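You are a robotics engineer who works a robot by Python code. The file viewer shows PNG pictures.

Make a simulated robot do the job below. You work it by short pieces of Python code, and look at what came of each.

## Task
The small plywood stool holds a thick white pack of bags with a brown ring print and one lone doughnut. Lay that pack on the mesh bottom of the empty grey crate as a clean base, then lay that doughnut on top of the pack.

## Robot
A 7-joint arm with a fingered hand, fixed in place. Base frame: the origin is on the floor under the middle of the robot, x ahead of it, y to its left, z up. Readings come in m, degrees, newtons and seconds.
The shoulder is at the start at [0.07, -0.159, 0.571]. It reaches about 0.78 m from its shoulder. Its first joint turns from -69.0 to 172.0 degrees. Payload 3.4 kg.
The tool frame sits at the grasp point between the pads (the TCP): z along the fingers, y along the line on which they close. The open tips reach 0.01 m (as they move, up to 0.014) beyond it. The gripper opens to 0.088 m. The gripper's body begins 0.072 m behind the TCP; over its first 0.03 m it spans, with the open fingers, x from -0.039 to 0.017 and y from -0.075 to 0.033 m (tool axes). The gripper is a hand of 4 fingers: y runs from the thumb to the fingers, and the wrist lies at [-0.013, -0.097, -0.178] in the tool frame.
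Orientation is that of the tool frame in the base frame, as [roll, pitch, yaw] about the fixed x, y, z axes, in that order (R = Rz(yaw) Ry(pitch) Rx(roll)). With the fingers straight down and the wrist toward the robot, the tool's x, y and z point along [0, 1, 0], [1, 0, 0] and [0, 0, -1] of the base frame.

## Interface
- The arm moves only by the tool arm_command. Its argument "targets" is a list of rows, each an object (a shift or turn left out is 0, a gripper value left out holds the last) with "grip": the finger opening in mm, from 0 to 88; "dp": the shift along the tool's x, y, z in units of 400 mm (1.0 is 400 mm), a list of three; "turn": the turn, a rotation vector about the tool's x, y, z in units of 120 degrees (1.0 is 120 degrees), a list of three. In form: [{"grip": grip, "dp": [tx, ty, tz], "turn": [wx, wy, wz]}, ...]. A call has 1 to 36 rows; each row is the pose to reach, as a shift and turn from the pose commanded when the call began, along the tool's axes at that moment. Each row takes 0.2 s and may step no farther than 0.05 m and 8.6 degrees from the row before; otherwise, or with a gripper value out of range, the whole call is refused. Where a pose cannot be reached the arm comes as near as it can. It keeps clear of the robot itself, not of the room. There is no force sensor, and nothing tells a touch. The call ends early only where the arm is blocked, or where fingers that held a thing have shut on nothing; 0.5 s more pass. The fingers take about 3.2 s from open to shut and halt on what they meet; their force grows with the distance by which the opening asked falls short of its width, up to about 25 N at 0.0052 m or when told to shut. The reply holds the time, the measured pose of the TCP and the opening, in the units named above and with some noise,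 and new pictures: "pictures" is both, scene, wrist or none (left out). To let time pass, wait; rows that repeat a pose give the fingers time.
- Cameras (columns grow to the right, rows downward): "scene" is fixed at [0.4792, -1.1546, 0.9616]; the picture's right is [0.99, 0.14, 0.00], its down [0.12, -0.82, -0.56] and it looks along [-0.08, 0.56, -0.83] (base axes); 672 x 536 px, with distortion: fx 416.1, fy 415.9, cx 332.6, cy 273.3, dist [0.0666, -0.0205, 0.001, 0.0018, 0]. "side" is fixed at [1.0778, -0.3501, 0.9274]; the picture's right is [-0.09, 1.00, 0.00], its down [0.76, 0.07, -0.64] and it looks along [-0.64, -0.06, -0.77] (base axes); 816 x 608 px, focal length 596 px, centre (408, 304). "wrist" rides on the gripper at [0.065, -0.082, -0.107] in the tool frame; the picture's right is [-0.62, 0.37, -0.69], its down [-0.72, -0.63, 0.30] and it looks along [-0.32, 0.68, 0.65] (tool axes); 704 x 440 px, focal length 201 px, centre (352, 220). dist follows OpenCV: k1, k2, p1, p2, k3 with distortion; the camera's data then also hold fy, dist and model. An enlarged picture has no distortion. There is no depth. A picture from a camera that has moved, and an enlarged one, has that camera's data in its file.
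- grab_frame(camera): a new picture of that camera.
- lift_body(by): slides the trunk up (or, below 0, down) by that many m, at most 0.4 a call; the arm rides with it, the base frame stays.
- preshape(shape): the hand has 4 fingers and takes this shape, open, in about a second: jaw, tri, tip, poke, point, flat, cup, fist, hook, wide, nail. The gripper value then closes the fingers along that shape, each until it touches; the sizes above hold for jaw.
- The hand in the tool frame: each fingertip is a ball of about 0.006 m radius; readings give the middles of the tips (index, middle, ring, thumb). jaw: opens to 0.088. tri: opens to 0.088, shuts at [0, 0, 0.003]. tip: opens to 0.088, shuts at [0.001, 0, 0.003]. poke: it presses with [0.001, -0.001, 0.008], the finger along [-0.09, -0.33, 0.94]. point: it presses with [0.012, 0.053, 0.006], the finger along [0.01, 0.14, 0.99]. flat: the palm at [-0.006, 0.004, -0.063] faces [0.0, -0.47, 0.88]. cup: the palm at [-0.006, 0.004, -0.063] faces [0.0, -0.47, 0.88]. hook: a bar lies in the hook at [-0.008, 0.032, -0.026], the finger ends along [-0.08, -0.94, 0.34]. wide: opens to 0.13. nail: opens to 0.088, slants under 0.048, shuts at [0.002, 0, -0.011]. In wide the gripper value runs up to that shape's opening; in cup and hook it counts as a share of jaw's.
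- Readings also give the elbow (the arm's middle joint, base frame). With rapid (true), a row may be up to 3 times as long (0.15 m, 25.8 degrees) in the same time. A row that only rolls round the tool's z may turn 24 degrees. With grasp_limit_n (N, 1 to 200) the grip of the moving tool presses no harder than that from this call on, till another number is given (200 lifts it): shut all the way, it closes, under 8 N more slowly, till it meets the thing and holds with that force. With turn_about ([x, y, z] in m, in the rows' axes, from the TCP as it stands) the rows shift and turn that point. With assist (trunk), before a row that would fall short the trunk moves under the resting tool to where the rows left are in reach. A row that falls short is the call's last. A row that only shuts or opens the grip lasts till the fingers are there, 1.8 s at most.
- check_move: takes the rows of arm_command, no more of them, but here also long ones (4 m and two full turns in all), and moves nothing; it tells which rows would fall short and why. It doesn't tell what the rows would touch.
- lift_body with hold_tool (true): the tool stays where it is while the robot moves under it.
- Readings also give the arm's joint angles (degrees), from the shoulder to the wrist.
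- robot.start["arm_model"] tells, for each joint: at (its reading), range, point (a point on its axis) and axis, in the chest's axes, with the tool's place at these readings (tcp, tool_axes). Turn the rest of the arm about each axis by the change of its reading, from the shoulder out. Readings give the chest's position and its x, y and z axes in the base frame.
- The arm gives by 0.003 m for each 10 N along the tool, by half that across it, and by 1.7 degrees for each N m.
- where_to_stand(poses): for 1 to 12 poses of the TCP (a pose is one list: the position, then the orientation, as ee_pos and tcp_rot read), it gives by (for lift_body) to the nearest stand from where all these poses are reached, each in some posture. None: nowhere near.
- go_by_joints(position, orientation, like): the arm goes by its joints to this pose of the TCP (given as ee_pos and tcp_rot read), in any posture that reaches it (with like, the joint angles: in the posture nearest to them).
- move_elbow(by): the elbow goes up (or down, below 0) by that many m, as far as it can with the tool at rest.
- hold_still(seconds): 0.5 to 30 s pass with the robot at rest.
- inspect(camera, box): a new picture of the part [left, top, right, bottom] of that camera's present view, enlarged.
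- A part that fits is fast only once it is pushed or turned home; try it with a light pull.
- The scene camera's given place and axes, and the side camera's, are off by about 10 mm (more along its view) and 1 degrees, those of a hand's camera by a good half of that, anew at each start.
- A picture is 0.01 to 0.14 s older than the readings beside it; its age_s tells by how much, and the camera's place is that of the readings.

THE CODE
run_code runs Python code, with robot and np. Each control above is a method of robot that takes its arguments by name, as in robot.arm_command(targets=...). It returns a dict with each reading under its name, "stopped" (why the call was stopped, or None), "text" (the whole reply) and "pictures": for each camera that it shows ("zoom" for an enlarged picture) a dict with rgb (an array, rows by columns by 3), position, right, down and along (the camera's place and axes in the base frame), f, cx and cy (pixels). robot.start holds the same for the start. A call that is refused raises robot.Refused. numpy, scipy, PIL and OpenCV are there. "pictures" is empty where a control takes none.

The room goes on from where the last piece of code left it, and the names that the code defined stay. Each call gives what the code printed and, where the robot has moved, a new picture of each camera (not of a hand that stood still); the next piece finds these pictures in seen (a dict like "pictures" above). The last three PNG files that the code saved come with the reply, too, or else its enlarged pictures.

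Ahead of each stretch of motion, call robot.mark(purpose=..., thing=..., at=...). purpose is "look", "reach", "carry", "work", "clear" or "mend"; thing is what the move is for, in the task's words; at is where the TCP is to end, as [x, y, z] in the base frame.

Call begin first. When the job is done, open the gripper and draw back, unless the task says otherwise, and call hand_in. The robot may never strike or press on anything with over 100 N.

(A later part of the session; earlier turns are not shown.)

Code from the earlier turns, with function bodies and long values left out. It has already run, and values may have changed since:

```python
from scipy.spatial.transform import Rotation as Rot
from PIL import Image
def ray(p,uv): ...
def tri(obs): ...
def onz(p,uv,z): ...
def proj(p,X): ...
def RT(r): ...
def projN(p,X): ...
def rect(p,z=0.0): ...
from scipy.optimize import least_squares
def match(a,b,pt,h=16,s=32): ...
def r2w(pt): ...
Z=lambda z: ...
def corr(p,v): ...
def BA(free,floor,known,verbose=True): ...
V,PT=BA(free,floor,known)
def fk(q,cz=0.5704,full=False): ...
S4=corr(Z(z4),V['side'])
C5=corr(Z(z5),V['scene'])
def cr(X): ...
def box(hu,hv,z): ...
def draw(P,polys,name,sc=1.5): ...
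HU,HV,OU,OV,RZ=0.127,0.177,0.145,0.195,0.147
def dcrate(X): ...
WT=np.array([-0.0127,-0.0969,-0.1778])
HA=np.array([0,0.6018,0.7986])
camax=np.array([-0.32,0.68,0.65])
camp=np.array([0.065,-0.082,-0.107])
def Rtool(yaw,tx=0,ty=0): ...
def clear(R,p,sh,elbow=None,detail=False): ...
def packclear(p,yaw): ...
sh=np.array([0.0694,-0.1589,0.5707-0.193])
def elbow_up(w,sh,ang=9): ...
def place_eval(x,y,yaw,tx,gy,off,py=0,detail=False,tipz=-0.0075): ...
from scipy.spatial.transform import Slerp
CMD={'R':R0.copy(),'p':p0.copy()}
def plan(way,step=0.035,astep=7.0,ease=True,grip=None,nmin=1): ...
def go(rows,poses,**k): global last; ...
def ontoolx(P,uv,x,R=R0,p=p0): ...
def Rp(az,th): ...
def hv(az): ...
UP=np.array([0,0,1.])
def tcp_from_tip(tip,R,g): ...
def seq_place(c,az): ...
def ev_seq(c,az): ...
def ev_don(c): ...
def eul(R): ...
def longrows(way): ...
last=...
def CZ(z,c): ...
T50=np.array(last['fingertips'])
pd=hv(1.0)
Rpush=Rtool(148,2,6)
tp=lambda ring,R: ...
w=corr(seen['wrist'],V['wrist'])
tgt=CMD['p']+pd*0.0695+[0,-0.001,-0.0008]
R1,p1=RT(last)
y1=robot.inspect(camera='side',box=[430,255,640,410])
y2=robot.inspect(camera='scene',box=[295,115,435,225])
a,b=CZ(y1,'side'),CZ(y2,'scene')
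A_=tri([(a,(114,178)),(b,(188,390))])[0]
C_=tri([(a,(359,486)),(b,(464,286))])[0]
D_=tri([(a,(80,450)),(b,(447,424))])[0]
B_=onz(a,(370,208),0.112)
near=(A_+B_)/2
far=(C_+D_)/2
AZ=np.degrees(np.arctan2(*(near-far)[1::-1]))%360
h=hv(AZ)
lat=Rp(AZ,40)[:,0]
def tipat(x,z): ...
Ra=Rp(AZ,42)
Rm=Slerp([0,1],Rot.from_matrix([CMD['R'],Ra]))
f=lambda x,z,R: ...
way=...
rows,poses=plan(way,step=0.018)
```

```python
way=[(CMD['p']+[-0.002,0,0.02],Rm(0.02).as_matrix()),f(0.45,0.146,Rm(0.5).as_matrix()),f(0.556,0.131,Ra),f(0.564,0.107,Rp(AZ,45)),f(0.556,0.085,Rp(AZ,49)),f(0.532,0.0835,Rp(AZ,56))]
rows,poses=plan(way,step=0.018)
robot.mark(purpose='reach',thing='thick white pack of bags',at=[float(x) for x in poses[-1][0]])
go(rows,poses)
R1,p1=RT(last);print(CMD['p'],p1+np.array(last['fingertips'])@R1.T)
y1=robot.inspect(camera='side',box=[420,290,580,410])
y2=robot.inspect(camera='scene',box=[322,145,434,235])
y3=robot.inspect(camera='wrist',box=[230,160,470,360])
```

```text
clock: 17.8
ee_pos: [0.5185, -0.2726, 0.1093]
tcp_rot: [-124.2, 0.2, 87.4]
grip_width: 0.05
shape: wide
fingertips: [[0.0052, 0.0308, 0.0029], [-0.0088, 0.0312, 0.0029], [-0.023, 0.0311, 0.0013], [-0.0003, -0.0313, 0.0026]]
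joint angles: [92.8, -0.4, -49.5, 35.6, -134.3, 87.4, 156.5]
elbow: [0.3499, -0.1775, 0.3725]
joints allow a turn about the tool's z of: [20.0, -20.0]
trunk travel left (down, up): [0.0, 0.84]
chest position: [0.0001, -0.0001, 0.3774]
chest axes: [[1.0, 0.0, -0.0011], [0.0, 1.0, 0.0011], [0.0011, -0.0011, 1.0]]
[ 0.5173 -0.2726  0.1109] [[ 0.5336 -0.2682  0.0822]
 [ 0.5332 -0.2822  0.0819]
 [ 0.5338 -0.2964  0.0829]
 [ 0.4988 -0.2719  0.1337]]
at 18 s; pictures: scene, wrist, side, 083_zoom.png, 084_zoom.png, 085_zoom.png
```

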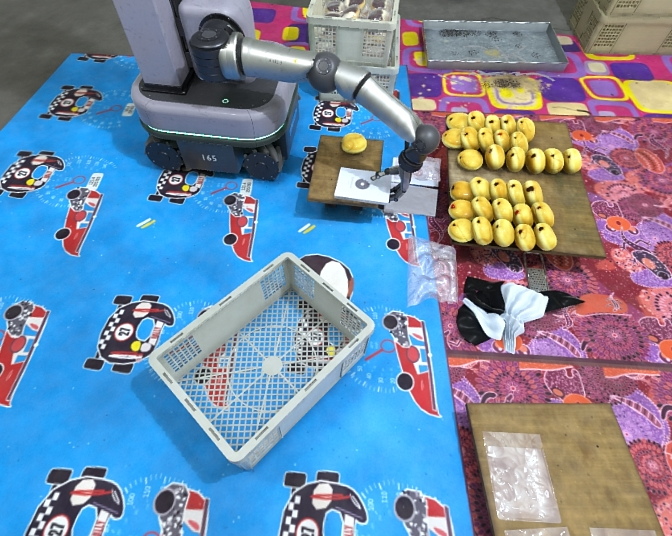

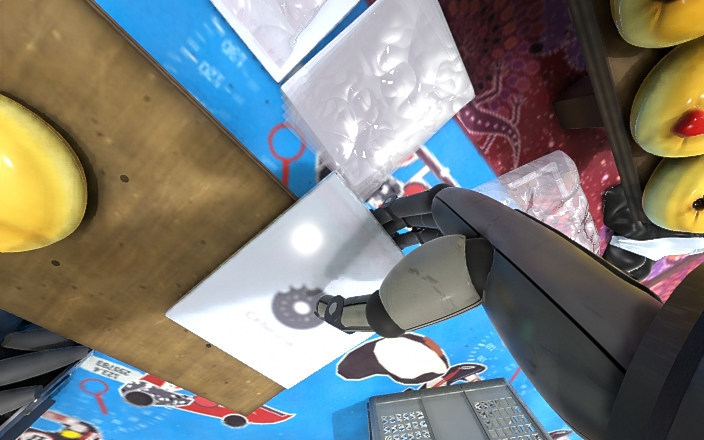

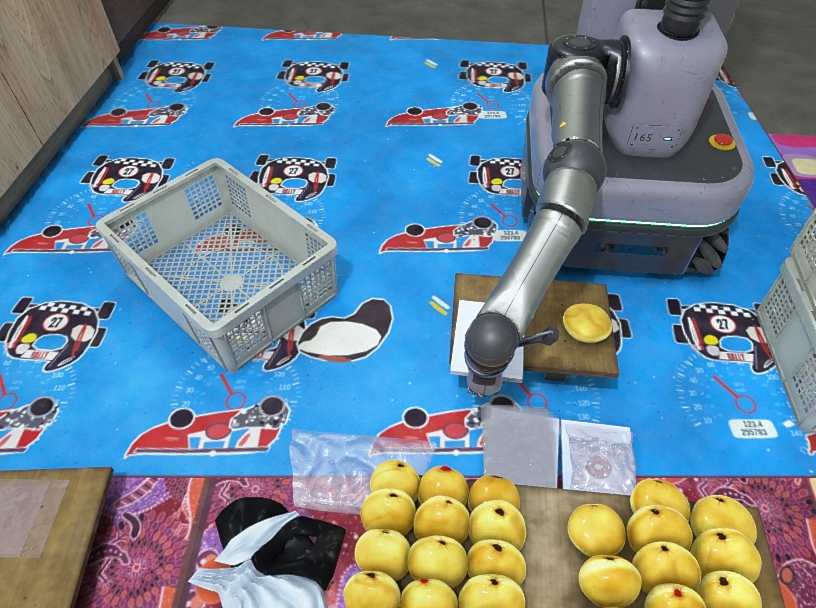

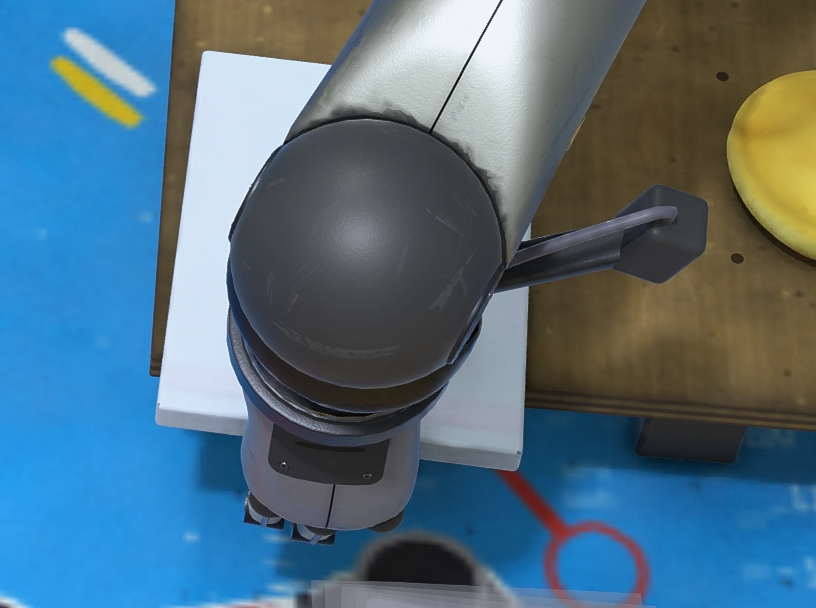

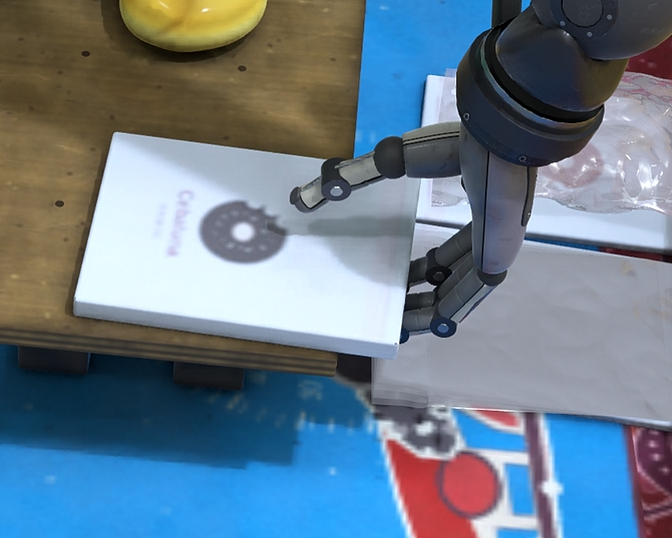

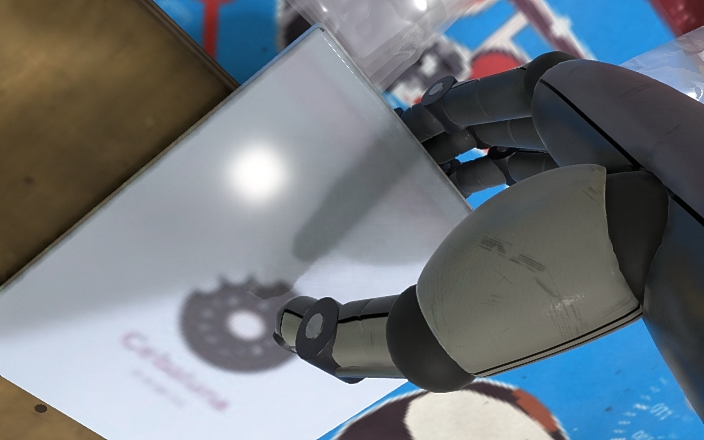

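```python
piv=near.copy();piv[2]=0.1002;piv+=lat*0.002
def arc(beta,s,off,th,g):
    B=np.radians(beta);d=-h*np.cos(B)+UP*np.sin(B);n=h*np.sin(B)+UP*np.cos(B)
    R=Rp(AZ,th);return tcp_from_tip(piv+s*d-off*n,R,g)+[-0.0008,0,0.001],R,g
def mkrows(L):
    rows=longrows([(p,R) for p,R,g in L])
    for r,(p,R,g) in zip(rows,L):
        if g is not None: r['grip']=float(g)
    return rows,[(p,R) for p,R,g in L]
L=[arc(0,0.1338,0.013,56.3,48),arc(0.3,0.1328,0.010,56.7,45),arc(2.5,0.1326,0.0095,57,42),arc(6,0.1324,0.0085,57.4,38),arc(10.5,0.132,0.007,57.8,34),arc(15,0.1316,0.006,58.3,30),arc(19.5,0.1312,0.006,58.8,26),arc(24,0.1308,0.006,59.3,22),arc(27.5,0.1305,0.006,59.7,19),arc(29.5,0.1305,0.006,60,15)]
L.append((L[-1][0],L[-1][1],0))
for p,R,g in L: print(p,g,round(np.linalg.norm(p+R@WT-sh),4))
rows,poses=mkrows(L)
ck=robot.check_move(targets=rows)['text'];print(ck)
if ck.startswith('every'):
    robot.mark(purpose='reach',thing='thick white pack of bags',at=[float(x) for x in poses[-1][0]])
    go(rows,poses,grasp_limit_n=18)
    y1=robot.inspect(camera='side',box=[410,270,570,390])
    y2=robot.inspect(camera='scene',box=[322,125,434,215])
    y3=robot.inspect(camera='wrist',box=[180,140,480,400])
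```

```text
[ 0.5151 -0.2725  0.1148] 48 0.561
[ 0.5151 -0.2725  0.1174] 45 0.562
[ 0.5161 -0.2725  0.1218] 42 0.5633
[ 0.517  -0.2726  0.1293] 38 0.5645
[ 0.5167 -0.2726  0.1394] 34 0.5643
[ 0.5156 -0.2725  0.1489] 30 0.5638
[ 0.5138 -0.2724  0.1571] 26 0.5629
[ 0.5112 -0.2723  0.1651] 22 0.5614
[ 0.5087 -0.2722  0.171 ] 19 0.5597
[ 0.5078 -0.2722  0.1734] 15 0.5596
[ 0.5078 -0.2722  0.1734] 0 0.5596
every row is in reach
fingertips at the last pose, as now bent (base frame): [[0.521, -0.267, 0.144], [0.521, -0.281, 0.145], [0.522, -0.295, 0.146], [0.49, -0.271, 0.199]]
clock: 21.4
ee_pos: [0.5089, -0.2728, 0.1727]
tcp_rot: [-120.1, 0.1, 87.3]
grip_width: 0.0132
shape: wide
fingertips: [[0.0068, 0.013, 0.0035], [-0.0093, 0.0126, 0.0028], [-0.0233, 0.0132, -0.0003], [0.0008, -0.0058, -0.0006]]
joint angles: [99.0, -1.9, -52.1, 38.4, -136.0, 95.9, 154.7]
elbow: [0.3474, -0.1734, 0.4048]
joints allow a turn about the tool's z of: [20.0, -20.0]
trunk travel left (down, up): [0.0, 0.84]
chest position: [0.0002, -0.0001, 0.3774]
chest axes: [[1.0, 0.0, -0.0012], [0.0, 1.0, 0.0011], [0.0012, -0.0011, 1.0]]
at 21 s; pictures: scene, wrist, side, 089_zoom.png, 090_zoom.png, 091_zoom.png
```

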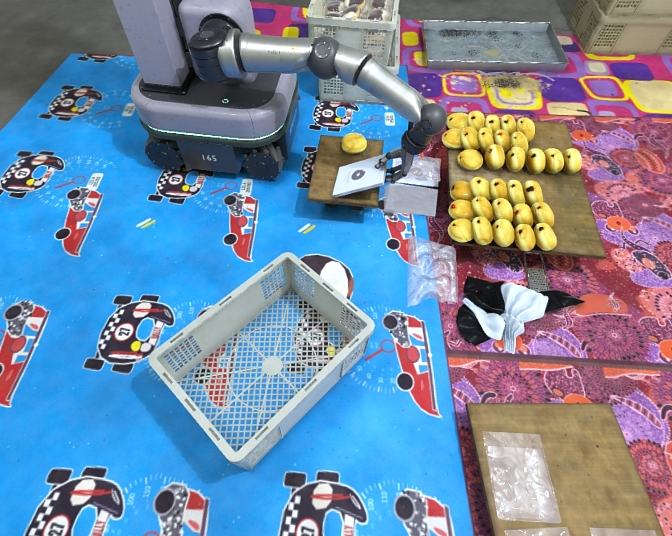

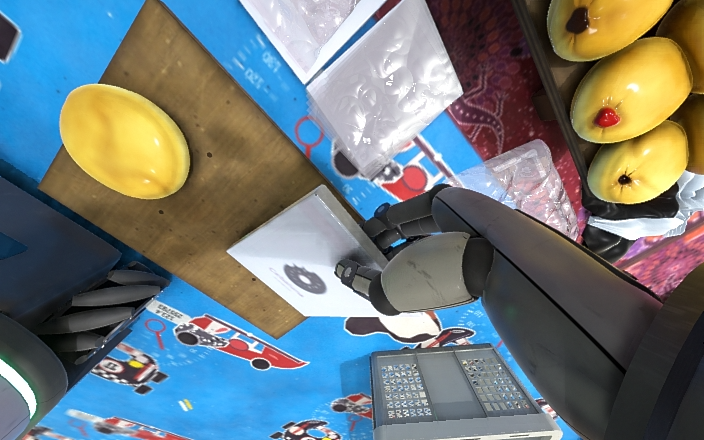

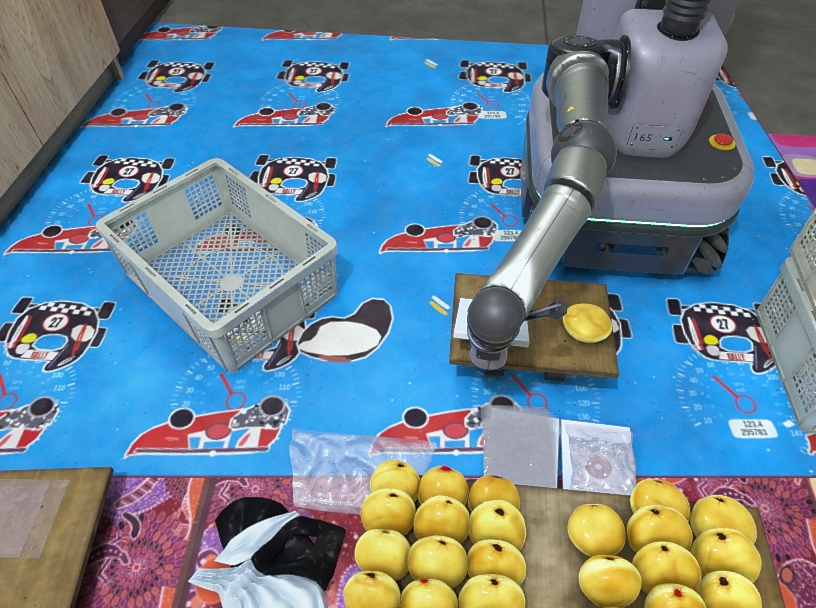

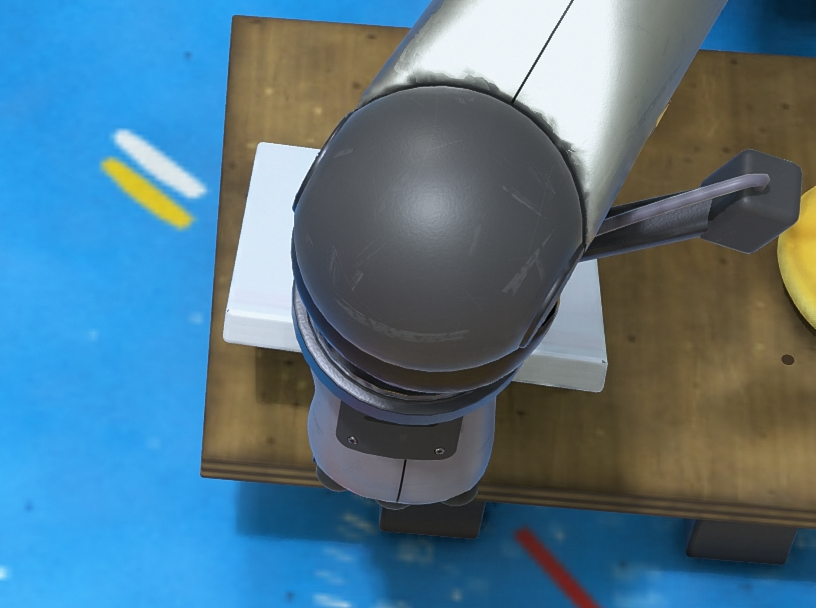

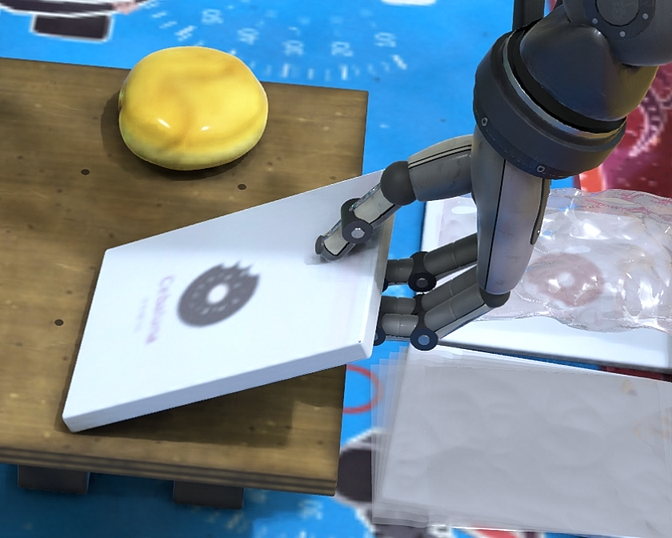

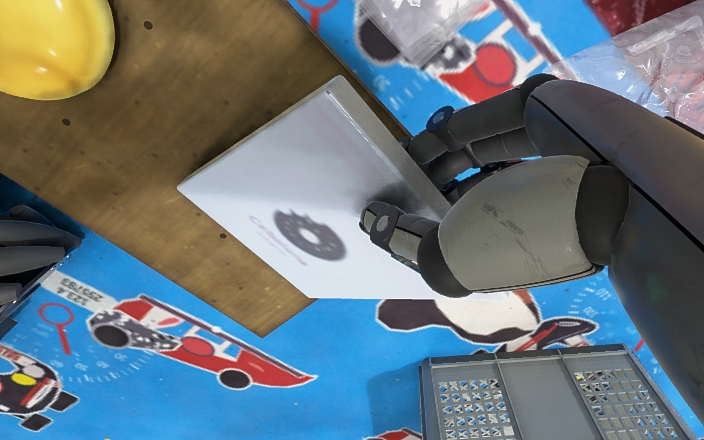

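```python
PK={'A':(-0.058,-0.006,0.075),'B':(0.058,-0.006,0.075),'C':(0.058,-0.006,-0.075),'D':(-0.058,-0.006,-0.075)}
for k in 'ABCD': PK[k.lower()]=(PK[k][0],0.006,PK[k][2])
def fitpack(obs,Rg,pg):
    def res(x):
        R=Rg@Rot.from_rotvec(x[3:]).as_matrix()
        return np.concatenate([(proj(P,pg+Rg@x[:3]+R@PK[k])-uv)/P['f']*np.linalg.norm(P['position']-pg)*1000 for P,k,uv in obs])
    s=least_squares(res,np.array([0,0,0.05,0,0,0.]),x_scale=[.01]*3+[.1]*3)
    print('offset',s.x[:3],'turn',np.degrees(s.x[3:]),'res mm',np.abs(s.fun).max().round(2))
    return s.x[:3],Rot.from_rotvec(s.x[3:]).as_matrix()
R1,p1=RT(last);a,b,c=CZ(y1,'side'),CZ(y2,'scene'),CZ(y3,'wrist')
t,Rk=fitpack([(a,'A',(258,142)),(a,'D',(226,310)),(a,'C',(607,361)),(b,'A',(62,417)),(b,'B',(104,250)),(b,'D',(361,342)),(c,'B',(178,187)),(c,'C',(328,90)),(c,'A',(308,298))],R1,p1)
print({k:p1+R1@(t+Rk@PK[k]) for k in 'abcd'})
rows,poses=plan([(CMD['p']+[-0.003,0,0.02],Rp(AZ,59.5)),(CMD['p']+[-0.012,-0.004,0.05],Rp(AZ+2,57))],step=0.015)
robot.mark(purpose='carry',thing='thick white pack of bags',at=[0.3,-0.715,0.075])
go(rows,poses)
y1=robot.inspect(camera='side',box=[410,240,570,360])
y2=robot.inspect(camera='scene',box=[322,110,434,200])
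y3=robot.inspect(camera='wrist',box=[180,140,480,400])
```

```text
offset [-0.0017  0.0018  0.058 ] turn [1.1624 0.7325 0.436 ] res mm 0.98
{'a': array([ 0.3934, -0.3263,  0.1007]), 'b': array([ 0.4006, -0.2105,  0.1004]), 'c': array([ 0.5316, -0.2185,  0.173 ]), 'd': array([ 0.5244, -0.3343,  0.1732])}
clock: 22.9
ee_pos: [0.4969, -0.2767, 0.2225]
tcp_rot: [-122.8, 0.0, 89.6]
grip_width: 0.0123
shape: wide
fingertips: [[0.0068, 0.013, 0.0035], [-0.0093, 0.0126, 0.0028], [-0.0233, 0.0132, -0.0003], [0.0019, -0.0059, 0.001]]
joint angles: [109.6, -6.6, -50.9, 51.9, -139.8, 93.1, 147.9]
elbow: [0.3386, -0.1506, 0.4536]
joints allow a turn about the tool's z of: [30.0, -40.0]
trunk travel left (down, up): [0.0, 0.84]
chest position: [0.0001, -0.0001, 0.3774]
chest axes: [[1.0, 0.0, -0.0012], [0.0, 1.0, 0.0011], [0.0012, -0.0011, 1.0]]
at 23 s; pictures: scene, wrist, side, 094_zoom.png, 095_zoom.png, 096_zoom.png
```

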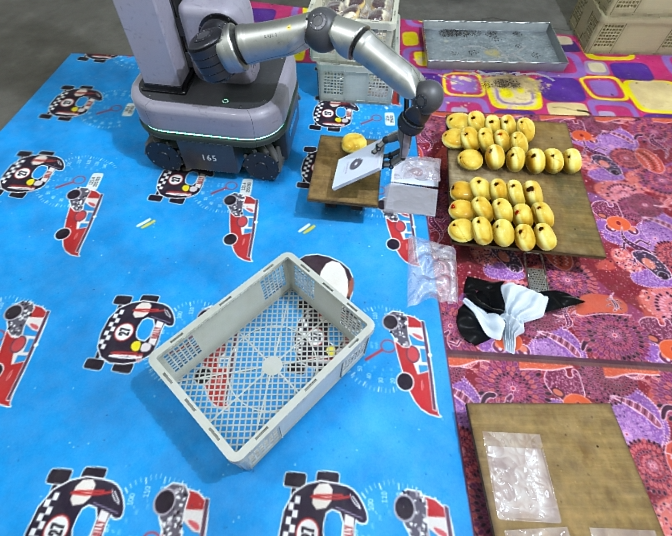

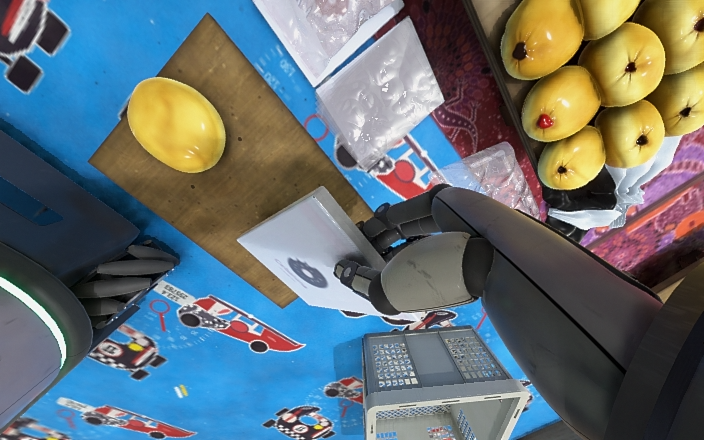

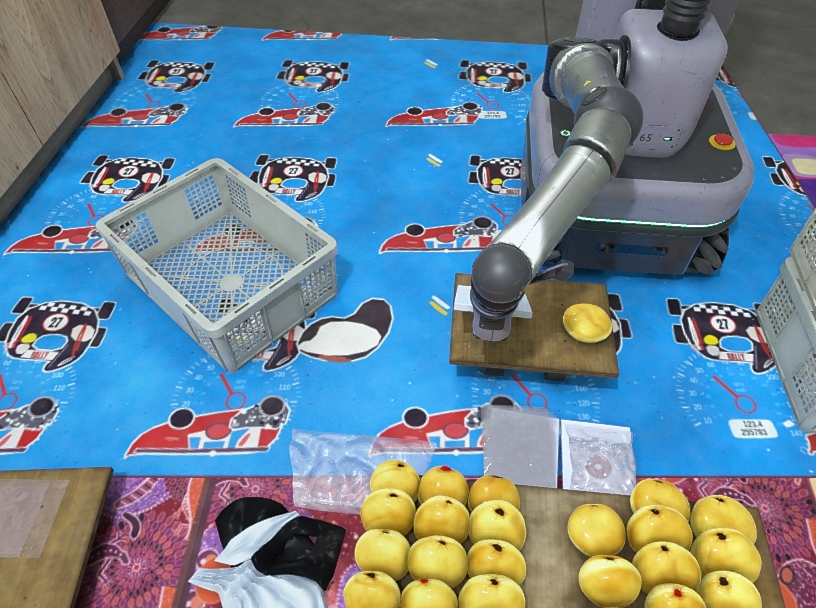

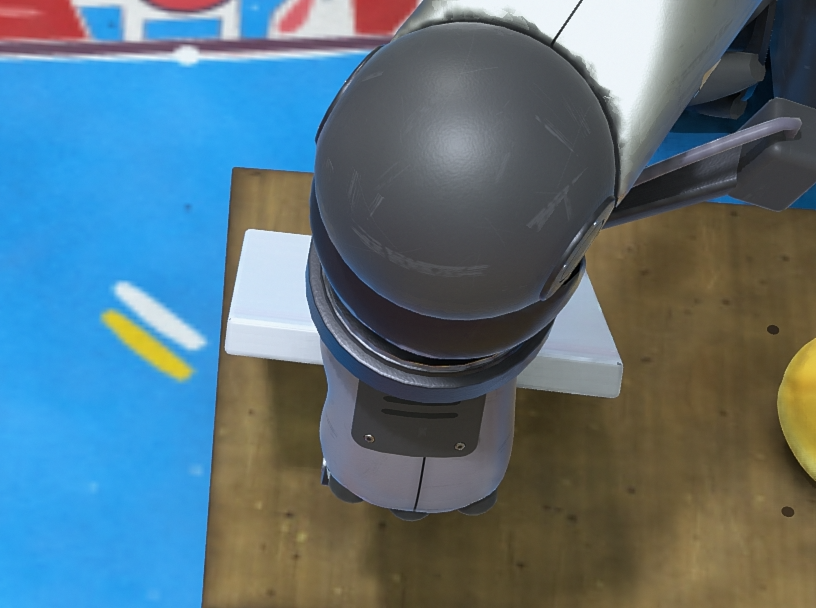

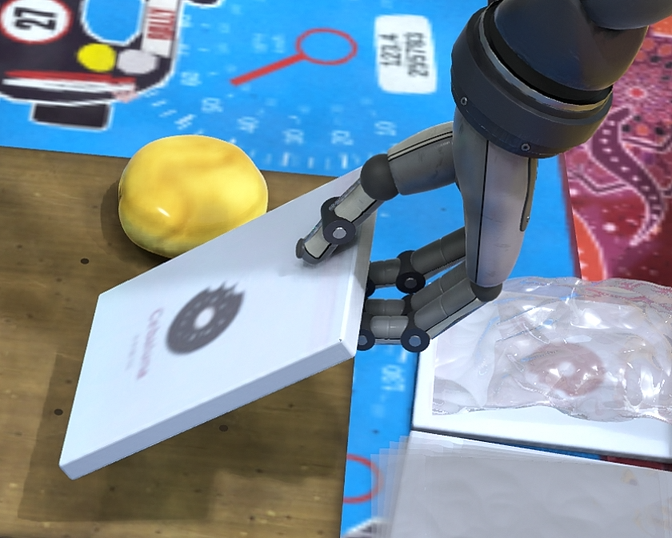

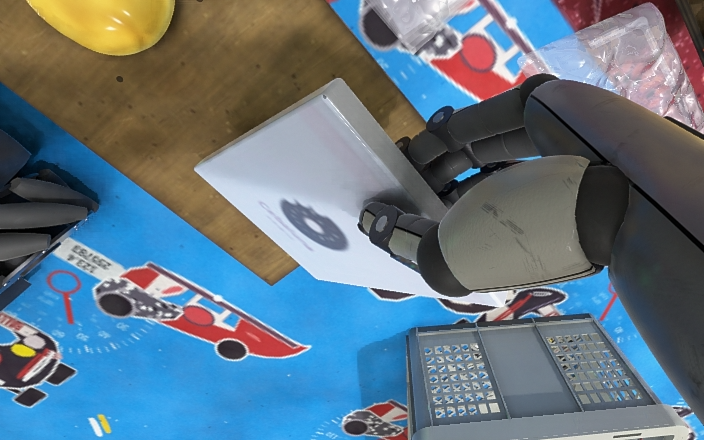

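```python
R1,p1=RT(last);a,b,c=CZ(y1,'side'),CZ(y2,'scene'),CZ(y3,'wrist')
t,Rk=fitpack([(a,'A',(246,229)),(a,'D',(228,318)),(a,'C',(622,363)),(b,'A',(59,465)),(b,'B',(98,295)),(b,'D',(341,340)),(c,'B',(194,167)),(c,'C',(326,94)),(c,'A',(315,279))],R1,p1)
print({k:p1+R1@(t+Rk@PK[k]) for k in 'abcd'})
print('wrist ball r',150/a['f']*np.linalg.norm(p1+R1@WT-a['position']),proj(a,p1+R1@WT))
for n,uv,x in (('ringDIP',(364,340),-0.031),('ringPIP',(414,341),-0.033),('ringMCP',(487,287),-0.027),('thIP',(340,233),-0.008),('thMCP',(380,177),-0.001)):
    print(n,ontoolx(b,uv,x,R1,p1))
y4=robot.inspect(camera='wrist',box=[340,310,548,440])
y5=robot.inspect(camera='wrist',box=[180,140,480,400])
Image.fromarray(Z(y5)['rgb']).save('o0.png')
polys=[(box(OU-.001,OV-.001,0.146),(255,0,0)),(box(HU,HV,0.146),(255,0,255)),(box(HU,HV,0.005),(0,160,0))]
draw(CZ(y4,'wrist'),polys,'o1.png')
y6=robot.inspect(camera='scene',box=[130,240,390,480]);draw(CZ(y6,'scene'),polys,'o2.png')
```

```text
offset [-0.0011  0.0071  0.0576] turn [-5.3003  1.7704  1.5632] res mm 1.6
{'a': array([ 0.3943, -0.333 ,  0.1346]), 'b': array([ 0.3998, -0.2171,  0.1341]), 'c': array([ 0.5177, -0.2224,  0.2267]), 'd': array([ 0.5122, -0.3382,  0.2272])}
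wrist ball r 0.03581986351365213 [449.4294 181.0786]
ringDIP [-0.031   0.019  -0.0099]
ringPIP [-0.033   0.027  -0.0298]
ringMCP [-0.027   0.018  -0.0673]
thIP [-0.008  -0.0204 -0.0162]
thMCP [-0.001  -0.0342 -0.0411]
at 23 s; pictures: o0.png, o1.png, o2.png
```

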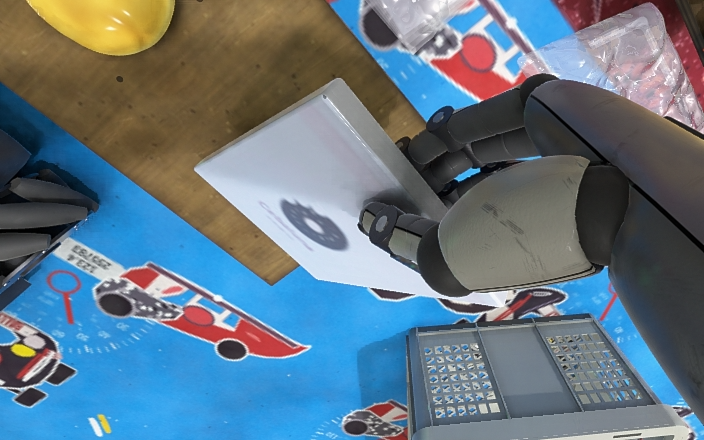

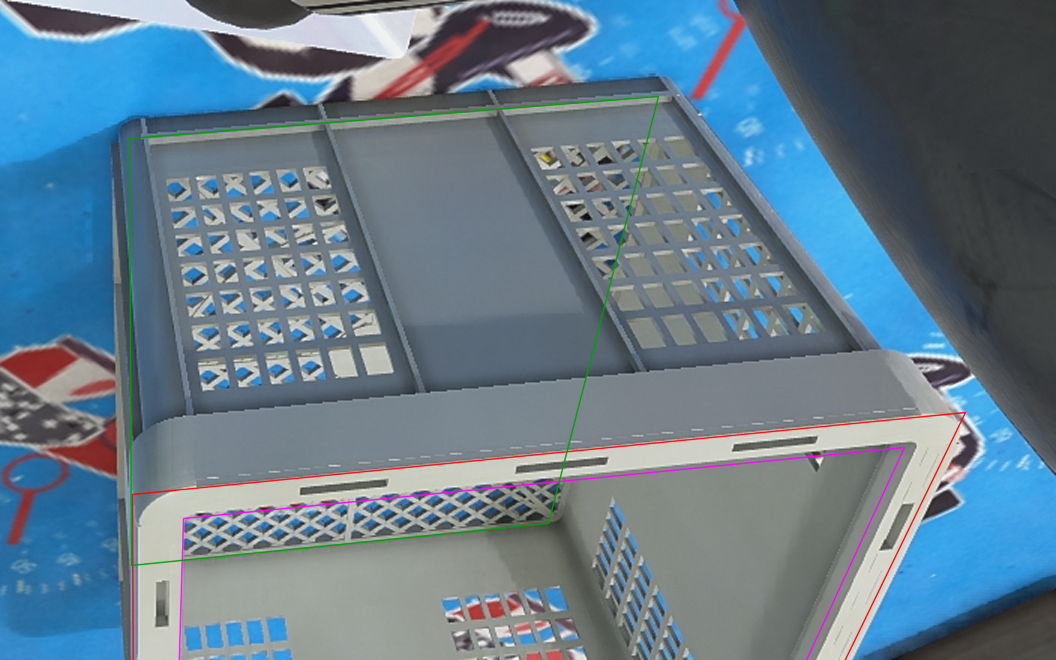

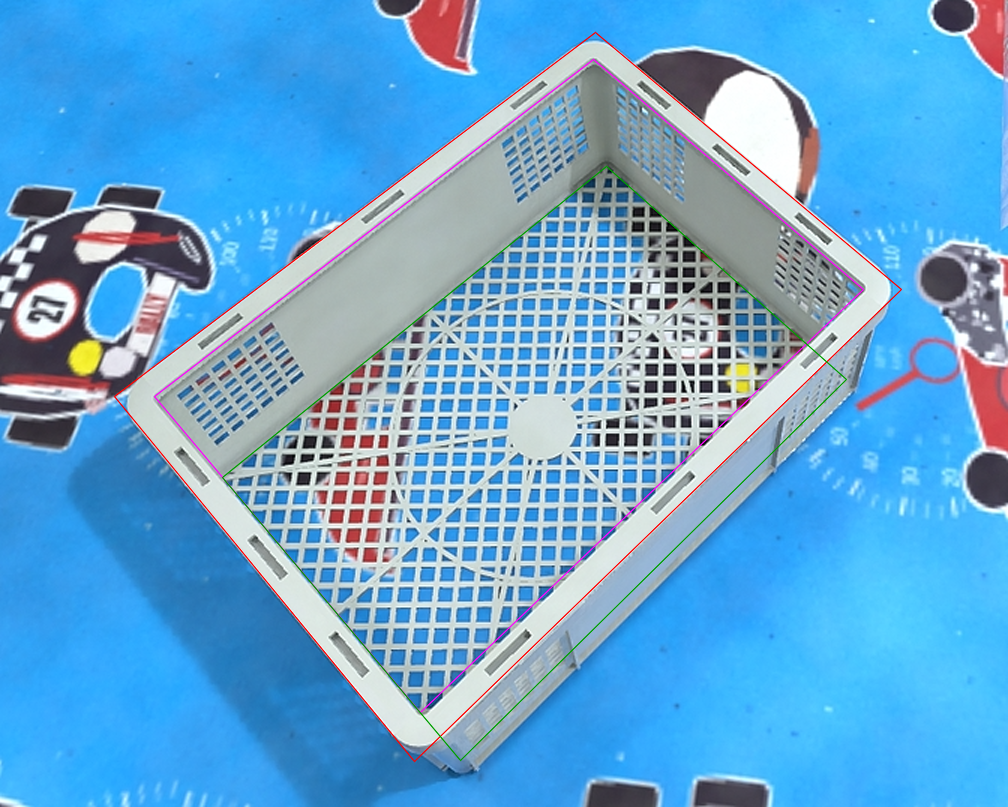

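```python
HS=[(WT,0.037,'wrist')]+[(WT+HA*s,0.0335,'flange') for s in (0.02,0.04,0.055,0.07)]+[(WT+HA*s,0.033,'palm') for s in (0.1,0.13,0.15)]+[(camp-camax*0.01,0.016,'cam'),(camp-camax*0.024,0.016,'cam'),(camp-camax*0.04,0.005,'cable'),(np.array([0.04,-0.08,-0.122]),0.008,'strut')]
HSP=np.array([x[0] for x in HS]);HSR=np.array([x[1] for x in HS])
sh=np.array([0.0697,-0.1585,0.3778])
def fing(g):
    k=np.interp(g,[12,50,88,129],[0,1,2,3])
    T=np.array([[(0.013,0.003),(0.02,-0.011),(0.031,-0.031)],[(0.031,0.003),(0.036,-0.013),(0.043,-0.038)],[(0.05,0.002),(0.052,-0.016),(0.05,-0.041)],[(0.07,-0.011),(0.067,-0.028),(0.058,-0.05)]])
    i=min(int(k),2);Q=T[i]+(k-i)*(T[i+1]-T[i])
    return np.array([[x,y,z] for x in (0.008,-0.027) for y,z in Q])
FZ=0.005
def seq_place(c,az,FZ=0.005):
    h=hv(az);far=np.r_[c,FZ]+h*0.0755;out=[]
    for b,th,g in ((37,52,12),(30,52,22),(22,52,34),(14,52,44)):
        B=np.radians(b);R=Rp(az,th);off=0.006+max(0,20-b)*0.0004
        out.append((tcp_from_tip(far+(-h*np.cos(B)+UP*np.sin(B))*0.1315-off*(h*np.sin(B)+UP*np.cos(B)),R,g),R,g))
    for d,z,th,g in ((0.133,0.010,51,55),(0.143,0.010,50,68),(0.153,0.010,49,80),(0.163,0.011,48,88)):
        R=Rp(az,th);tip=far-h*d+UP*z;out.append((tcp_from_tip(tip,R,g),R,g))
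    return out
def ev_seq(c,az,detail=False):
    L=[];cl=[]
    for p,R,g in seq_place(c,az):
        w=p+R@WT;L.append(np.linalg.norm(w-sh));fc=(dcrate(p+fing(g)@R.T)-0.009).min();cl.append(min(clear(R,p,sh,elbow_up(w,sh,-3)),fc))
        if detail: print(p,g,round(L[-1],4),round(fc,3),clear(R,p,sh,elbow_up(w,sh,-3),True))
    h=hv(az);n=np.cross(UP,h);k=cr(np.array([np.r_[c,0]+a*0.0755*h+b*0.058*n for a in (1,-1) for b in (1,-1)]))
    return max(L),min(cl),min((HU-np.abs(k[:,0])).min(),(HV-np.abs(k[:,1])).min())
for cy in (-0.74,-0.75,-0.757,-0.765,-0.772):
    for cx in (0.285,0.295,0.305,0.315,0.325):
        c=np.array([cx,cy]);o=[]
        for az in range(245,300,3):
            L,cl,pcl=ev_seq(c,az)
            if L<0.570: o.append((round(float(min(cl,pcl)),3),az,round(float(L),3),round(float(cl),3),round(float(pcl),3)))
        print(c,'pack',max(o) if o else None,'don',ev_don(c))
ev_seq(np.array([0.305,-0.76]),271,True)
```

```text
[ 0.285 -0.74 ] pack (0.0, 248, 0.569, 0.007, 0.0) don (0.018, -25, 0)
[ 0.295 -0.74 ] pack (0.003, 254, 0.565, 0.003, 0.003) don (0.008, -20, 0)
[ 0.305 -0.74 ] pack (0.002, 266, 0.552, 0.004, 0.002) don (0.004, 20, 0)
[ 0.315 -0.74 ] pack (0.004, 275, 0.547, 0.004, 0.006) don (0.008, 35, 0)
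[ 0.325 -0.74 ] pack (0.004, 281, 0.546, 0.004, 0.013) don (0.006, 35, 0)
[ 0.285 -0.75 ] pack (0.001, 254, 0.568, 0.017, 0.001) don (0.017, -15, 0)
[ 0.295 -0.75 ] pack (0.006, 257, 0.568, 0.012, 0.006) don (0.011, -10, 0)
[ 0.305 -0.75 ] pack (0.01, 263, 0.565, 0.01, 0.01) don (0.009, 20, 0)
[ 0.315 -0.75 ] pack (0.012, 272, 0.559, 0.012, 0.013) don (0.009, 25, 0)
[ 0.325 -0.75 ] pack (0.012, 278, 0.557, 0.012, 0.02) don (-1,)
[ 0.285 -0.757] pack (0.002, 257, 0.57, 0.02, 0.002) don (0.013, -5, 0)
[ 0.295 -0.757] pack (0.006, 263, 0.566, 0.018, 0.006) don (0.015, 0, 0)
[ 0.305 -0.757] pack (0.012, 266, 0.567, 0.018, 0.012) don (0.013, 20, 0)
[ 0.315 -0.757] pack (0.017, 272, 0.565, 0.017, 0.018) don (-1,)
[ 0.325 -0.757] pack (0.017, 278, 0.563, 0.017, 0.024) don (-1,)
[ 0.285 -0.765] pack (0.003, 263, 0.569, 0.015, 0.003) don (0.008, 10, 0)
[ 0.295 -0.765] pack (0.009, 266, 0.569, 0.018, 0.009) don (-1,)
[ 0.305 -0.765] pack (0.014, 272, 0.567, 0.016, 0.014) don (-1,)
[ 0.315 -0.765] pack (0.019, 275, 0.569, 0.019, 0.021) don (-1,)
[ 0.325 -0.765] pack (0.019, 281, 0.568, 0.019, 0.028) don (-1,)
[ 0.285 -0.772] pack (0.004, 269, 0.568, 0.009, 0.004) don (-1,)
[ 0.295 -0.772] pack (0.011, 272, 0.569, 0.012, 0.011) don (-1,)
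[ 0.305 -0.772] pack (0.011, 278, 0.568, 0.011, 0.017) don (-1,)
[ 0.315 -0.772] pack (0.015, 281, 0.57, 0.015, 0.024) don (-1,)
[ 0.325 -0.772] pack (0.013, 290, 0.569, 0.013, 0.032) don (-1,)
[ 0.3045 -0.7319  0.0906] 12 0.56 0.045 {'fore': 0.1}
[ 0.3044 -0.7267  0.0808] 22 0.5573 0.039 {'fore': 0.09}
[ 0.3044 -0.7231  0.0687] 34 0.5567 0.035 {'palm5': 0.026, 'palm6': 0.029, 'fore': 0.078}
[ 0.3043 -0.7208  0.0526] 44 0.5584 0.031 {'flange3': 0.029, 'flange4': 0.023, 'palm5': 0.023, 'palm6': 0.028, 'cam8': 0.03, 'fore': 0.063}
[ 0.3043 -0.7213  0.0429] 55 0.5638 0.029 {'flange3': 0.025, 'flange4': 0.022, 'palm5': 0.024, 'palm6': 0.029, 'cam8': 0.021, 'fore': 0.056}
[ 0.3042 -0.7159  0.0476] 68 0.5605 0.025 {'flange3': 0.027, 'flange4': 0.022, 'palm5': 0.022, 'palm6': 0.026, 'palm7': 0.029, 'cam8': 0.026, 'fore': 0.061}
[ 0.3041 -0.7104  0.0517] 80 0.5572 0.02 {'flange3': 0.029, 'flange4': 0.022, 'palm5': 0.02, 'palm6': 0.024, 'palm7': 0.026, 'fore': 0.066}
[ 0.304  -0.7037  0.0552] 88 0.5532 0.015 {'flange3': 0.03, 'flange4': 0.022, 'palm5': 0.017, 'palm6': 0.02, 'palm7': 0.022, 'fore': 0.07}
at 23 s; pictures: none, as the robot has not moved
```

```python
PC=np.array([0.307,-0.757]);PAZ=269
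farE=np.r_[PC,FZ]+hv(PAZ)*0.0755
edge_t=t+Rk@np.array([0,0.006,0.075])
Rh=Rp(PAZ+2.2,52)
ph=farE+UP*0.02-Rh@edge_t
way=[(np.array([0.455,-0.42,0.272]),Rp(207,53)),(np.array([0.37,-0.62,0.28]),Rp(250,52)),(ph+[0.004,0.012,0.10],Rh),(ph,Rh)]
rows,poses=plan(way,step=0.03,astep=6)
G=np.array([[x,y,z] for x in np.linspace(-.058,.058,7) for y in (-.006,.006) for z in np.linspace(-.075,.075,9)])
ok=True
for p,R in poses:
    Q=p+(t+G@Rk.T)@R.T;w=p+R@WT
    d1=dcrate(Q).min();d2=clear(R,p,sh,elbow_up(w,sh,-5));ok&=(d1>0.015 and d2>0.015)
    print(p,round(d1,3),round(d2,3),round(Q[:,2].min(),3),round(np.linalg.norm(w-sh),3))
ck=robot.check_move(targets=rows+longrows([(p,R) for p,R,g in seq_place(PC,PAZ)]))['text'];print(ck,ok)
if ok and ck.startswith('every'):
    robot.mark(purpose='carry',thing='thick white pack of bags',at=[0.307,-0.72,0.045])
    go(rows,poses)
    y1=robot.inspect(camera='side',box=[170,190,350,325])
    y2=robot.inspect(camera='scene',box=[205,260,365,388])
    y3=robot.inspect(camera='wrist',box=[180,140,480,400])
```

```text
[ 0.4938 -0.2849  0.2275] 0.225 0.331 0.138 0.538
[ 0.4896 -0.3024  0.2355] 0.203 0.321 0.145 0.537
[ 0.4828 -0.3288  0.2471] 0.173 0.305 0.155 0.534
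[ 0.4753 -0.3555  0.2574] 0.145 0.289 0.164 0.532
[ 0.4671 -0.3826  0.2657] 0.12 0.273 0.171 0.53
[ 0.4582 -0.4103  0.271 ] 0.095 0.255 0.176 0.528
[ 0.4487 -0.4382  0.2733] 0.072 0.237 0.178 0.526
[ 0.4384 -0.4659  0.2751] 0.053 0.218 0.179 0.524
[ 0.4276 -0.4931  0.2766] 0.038 0.201 0.181 0.522
[ 0.4164 -0.5199  0.2778] 0.035 0.184 0.182 0.521
[ 0.4046 -0.5467  0.2788] 0.035 0.17 0.182 0.52
[ 0.3923 -0.5735  0.2795] 0.039 0.157 0.183 0.52
[ 0.3796 -0.6003  0.2799] 0.047 0.148 0.183 0.522
[ 0.3666 -0.6268  0.2797] 0.058 0.142 0.183 0.526
[ 0.3527 -0.6524  0.2748] 0.067 0.136 0.178 0.53
[ 0.3386 -0.6767  0.2657] 0.074 0.128 0.169 0.534
[ 0.3251 -0.6998  0.2531] 0.069 0.121 0.156 0.54
[ 0.3131 -0.7204  0.2358] 0.061 0.115 0.139 0.547
[ 0.3076 -0.7323  0.2099] 0.057 0.094 0.113 0.553
[ 0.3059 -0.7374  0.1808] 0.052 0.073 0.084 0.556
[ 0.305  -0.7401  0.1514] 0.038 0.056 0.055 0.56
[ 0.3048 -0.7409  0.1317] 0.037 0.048 0.035 0.562
[ 0.3047 -0.741   0.1218] 0.037 0.045 0.025 0.563
every row is in reach
fingertips at the last pose, as now bent (base frame): [[0.302, -0.694, 0.044], [0.317, -0.694, 0.044], [0.331, -0.691, 0.045], [0.306, -0.705, 0.059]] True
clock: 28.0
ee_pos: [0.3031, -0.7412, 0.1215]
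tcp_rot: [-128.0, 0.0, -179.0]
grip_width: 0.0121
shape: wide
fingertips: [[0.0049, 0.0135, 0.0029], [-0.0093, 0.0126, 0.0028], [-0.023, 0.0124, 0.0004], [0.0019, -0.0059, 0.001]]
joint angles: [98.5, 49.9, -54.5, 36.3, -132.3, 56.6, 12.7]
elbow: [0.2357, -0.389, 0.3849]
joints allow a turn about the tool's z of: [200.0, -30.0]
trunk travel left (down, up): [0.0, 0.84]
chest position: [-0.0001, -0.0006, 0.3777]
chest axes: [[1.0, 0.0, -0.0005], [0.0, 1.0, 0.0026], [0.0005, -0.0026, 1.0]]
at 28 s; pictures: scene, wrist, side, 103_zoom.png, 104_zoom.png, 105_zoom.png
```

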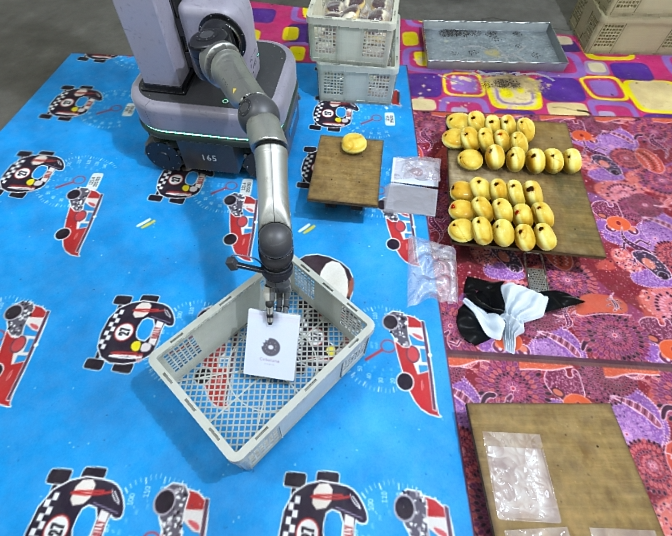

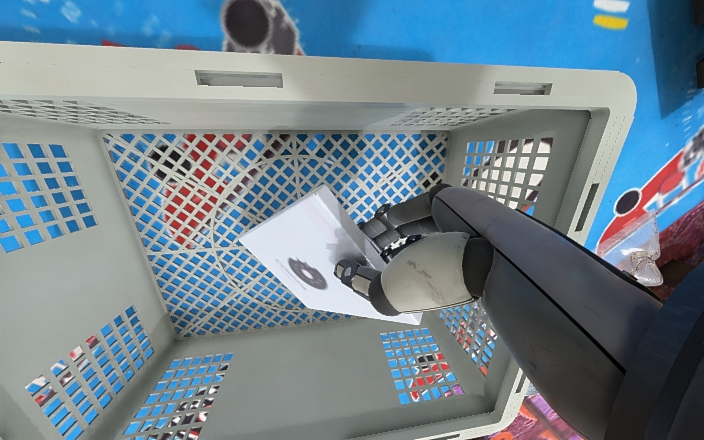

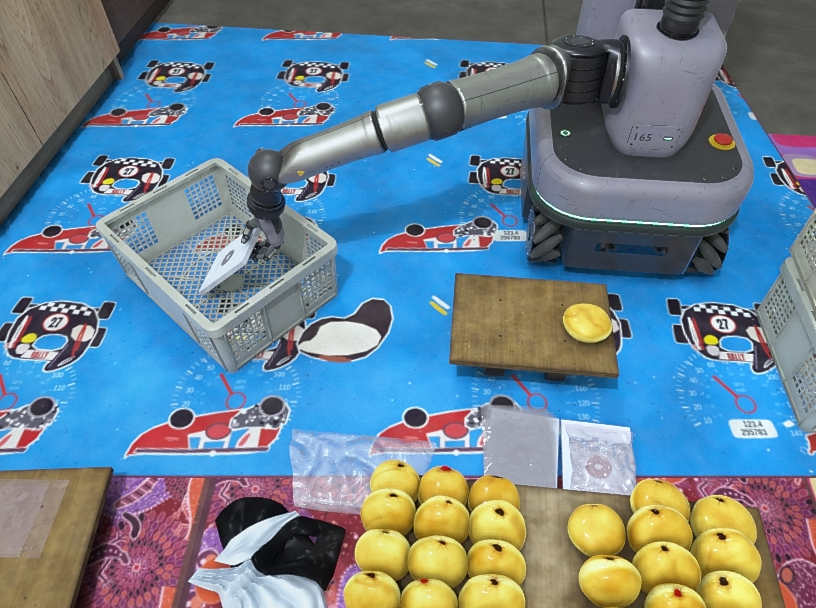

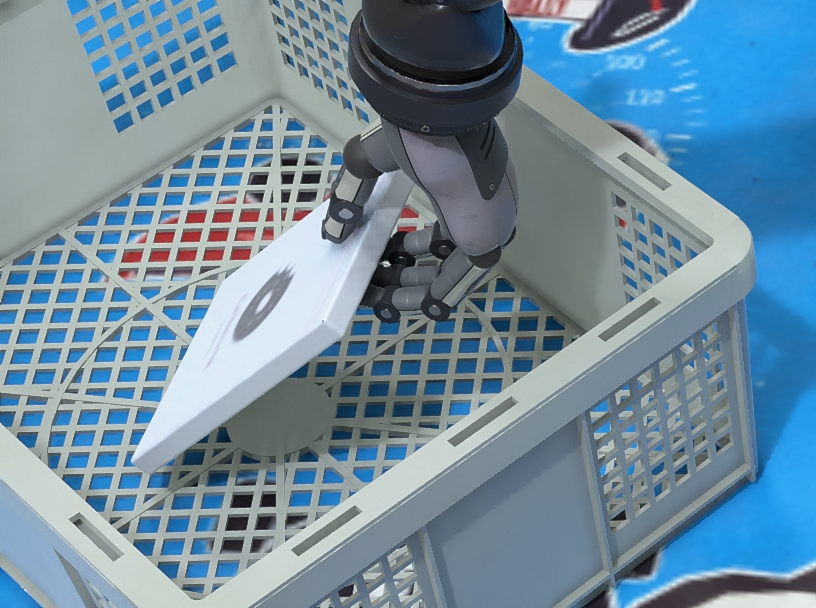

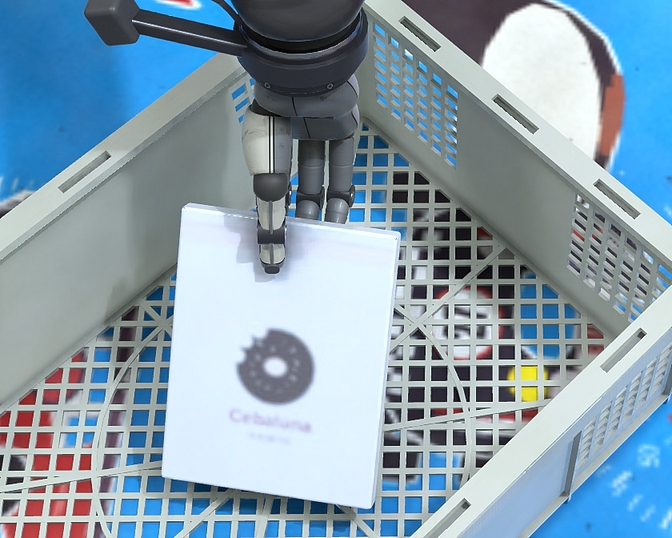

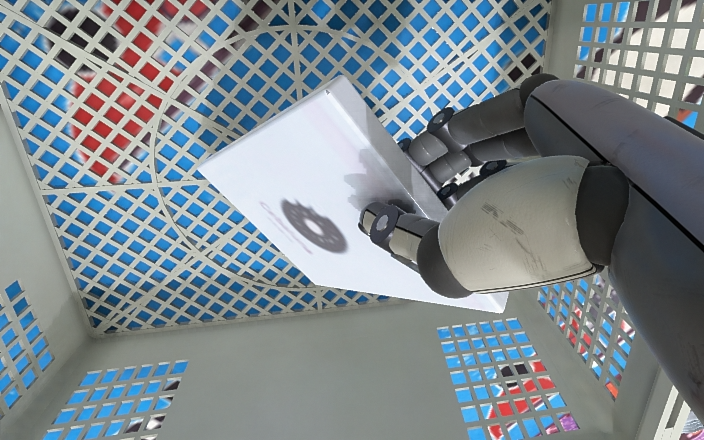

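```python
R1,p1=RT(last);a,b,c=CZ(y1,'side'),CZ(y2,'scene'),CZ(y3,'wrist');w=corr(seen['wrist'],V['wrist'])
ow=[(c,'B',(198,166)),(c,'C',(327,91)),(c,'A',(314,284)),(c,'D',(503,313))]
of=[(a,'A',(131,462)),(a,'D',(323,320)),(a,'B',(220,287)),(b,'A',(373,507)),(b,'B',(162,476)),(b,'C',(182,208)),(b,'D',(397,239))]
fitpack(ow,R1,p1);fitpack(of,R1,p1);t,Rk=fitpack(ow+of,R1,p1)
print({k:p1+R1@(t+Rk@PK[k]) for k in 'abcd'})
X,e=tri([(b,(158,316)),(c,(295,27))]);print('ring/long-wall spoke',cr(X),e)
X,e=tri([(a,(146,305)),(c,(157,185))]);print('ring/far spoke',cr(X),e)
X,e=tri([(b,(84,172)),(w,(239,79)),(S4,(537,134))]);print('r5',cr(X),e)
X,e=tri([(a,(645,172)),(w,(522,89)),(C5,(353,63))]);print('r4',cr(X),e)
X,e=tri([(a,(630,320)),(w,(587,207)),(b,(420,35))]);print('r1',cr(X),e)
draw(w,polys,'o1.png',2)
```

```text
offset [-0.0017  0.0076  0.0545] turn [-5.2632  1.6369  3.7347] res mm 0.64
offset [-0.0056  0.0097  0.0533] turn [-5.2689  0.6485  3.6965] res mm 1.39
offset [-0.0043  0.0095  0.0543] turn [-5.5081  0.7469  3.4915] res mm 3.24
{'a': array([ 0.3665, -0.8302,  0.0267]), 'b': array([ 0.2506, -0.8264,  0.0224]), 'c': array([ 0.2502, -0.7177,  0.1257]), 'd': array([ 0.3661, -0.7214,  0.13  ])}
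ring/long-wall spoke [-0.1064  0.0008  0.0148] [0.0002, 0.0002]
ring/far spoke [-0.      0.1085  0.0014] [0.0013, 0.0013]
r5 [-0.136   0.0017  0.146 ] [0.0015, 0.0023, 0.0011]
r4 [-0.1369 -0.1252  0.1436] [0.0007, 0.0012, 0.0014]
r1 [-0.0753 -0.1865  0.1442] [0.0003, 0.0005, 0.0005]
at 28 s; pictures: o1.png
```

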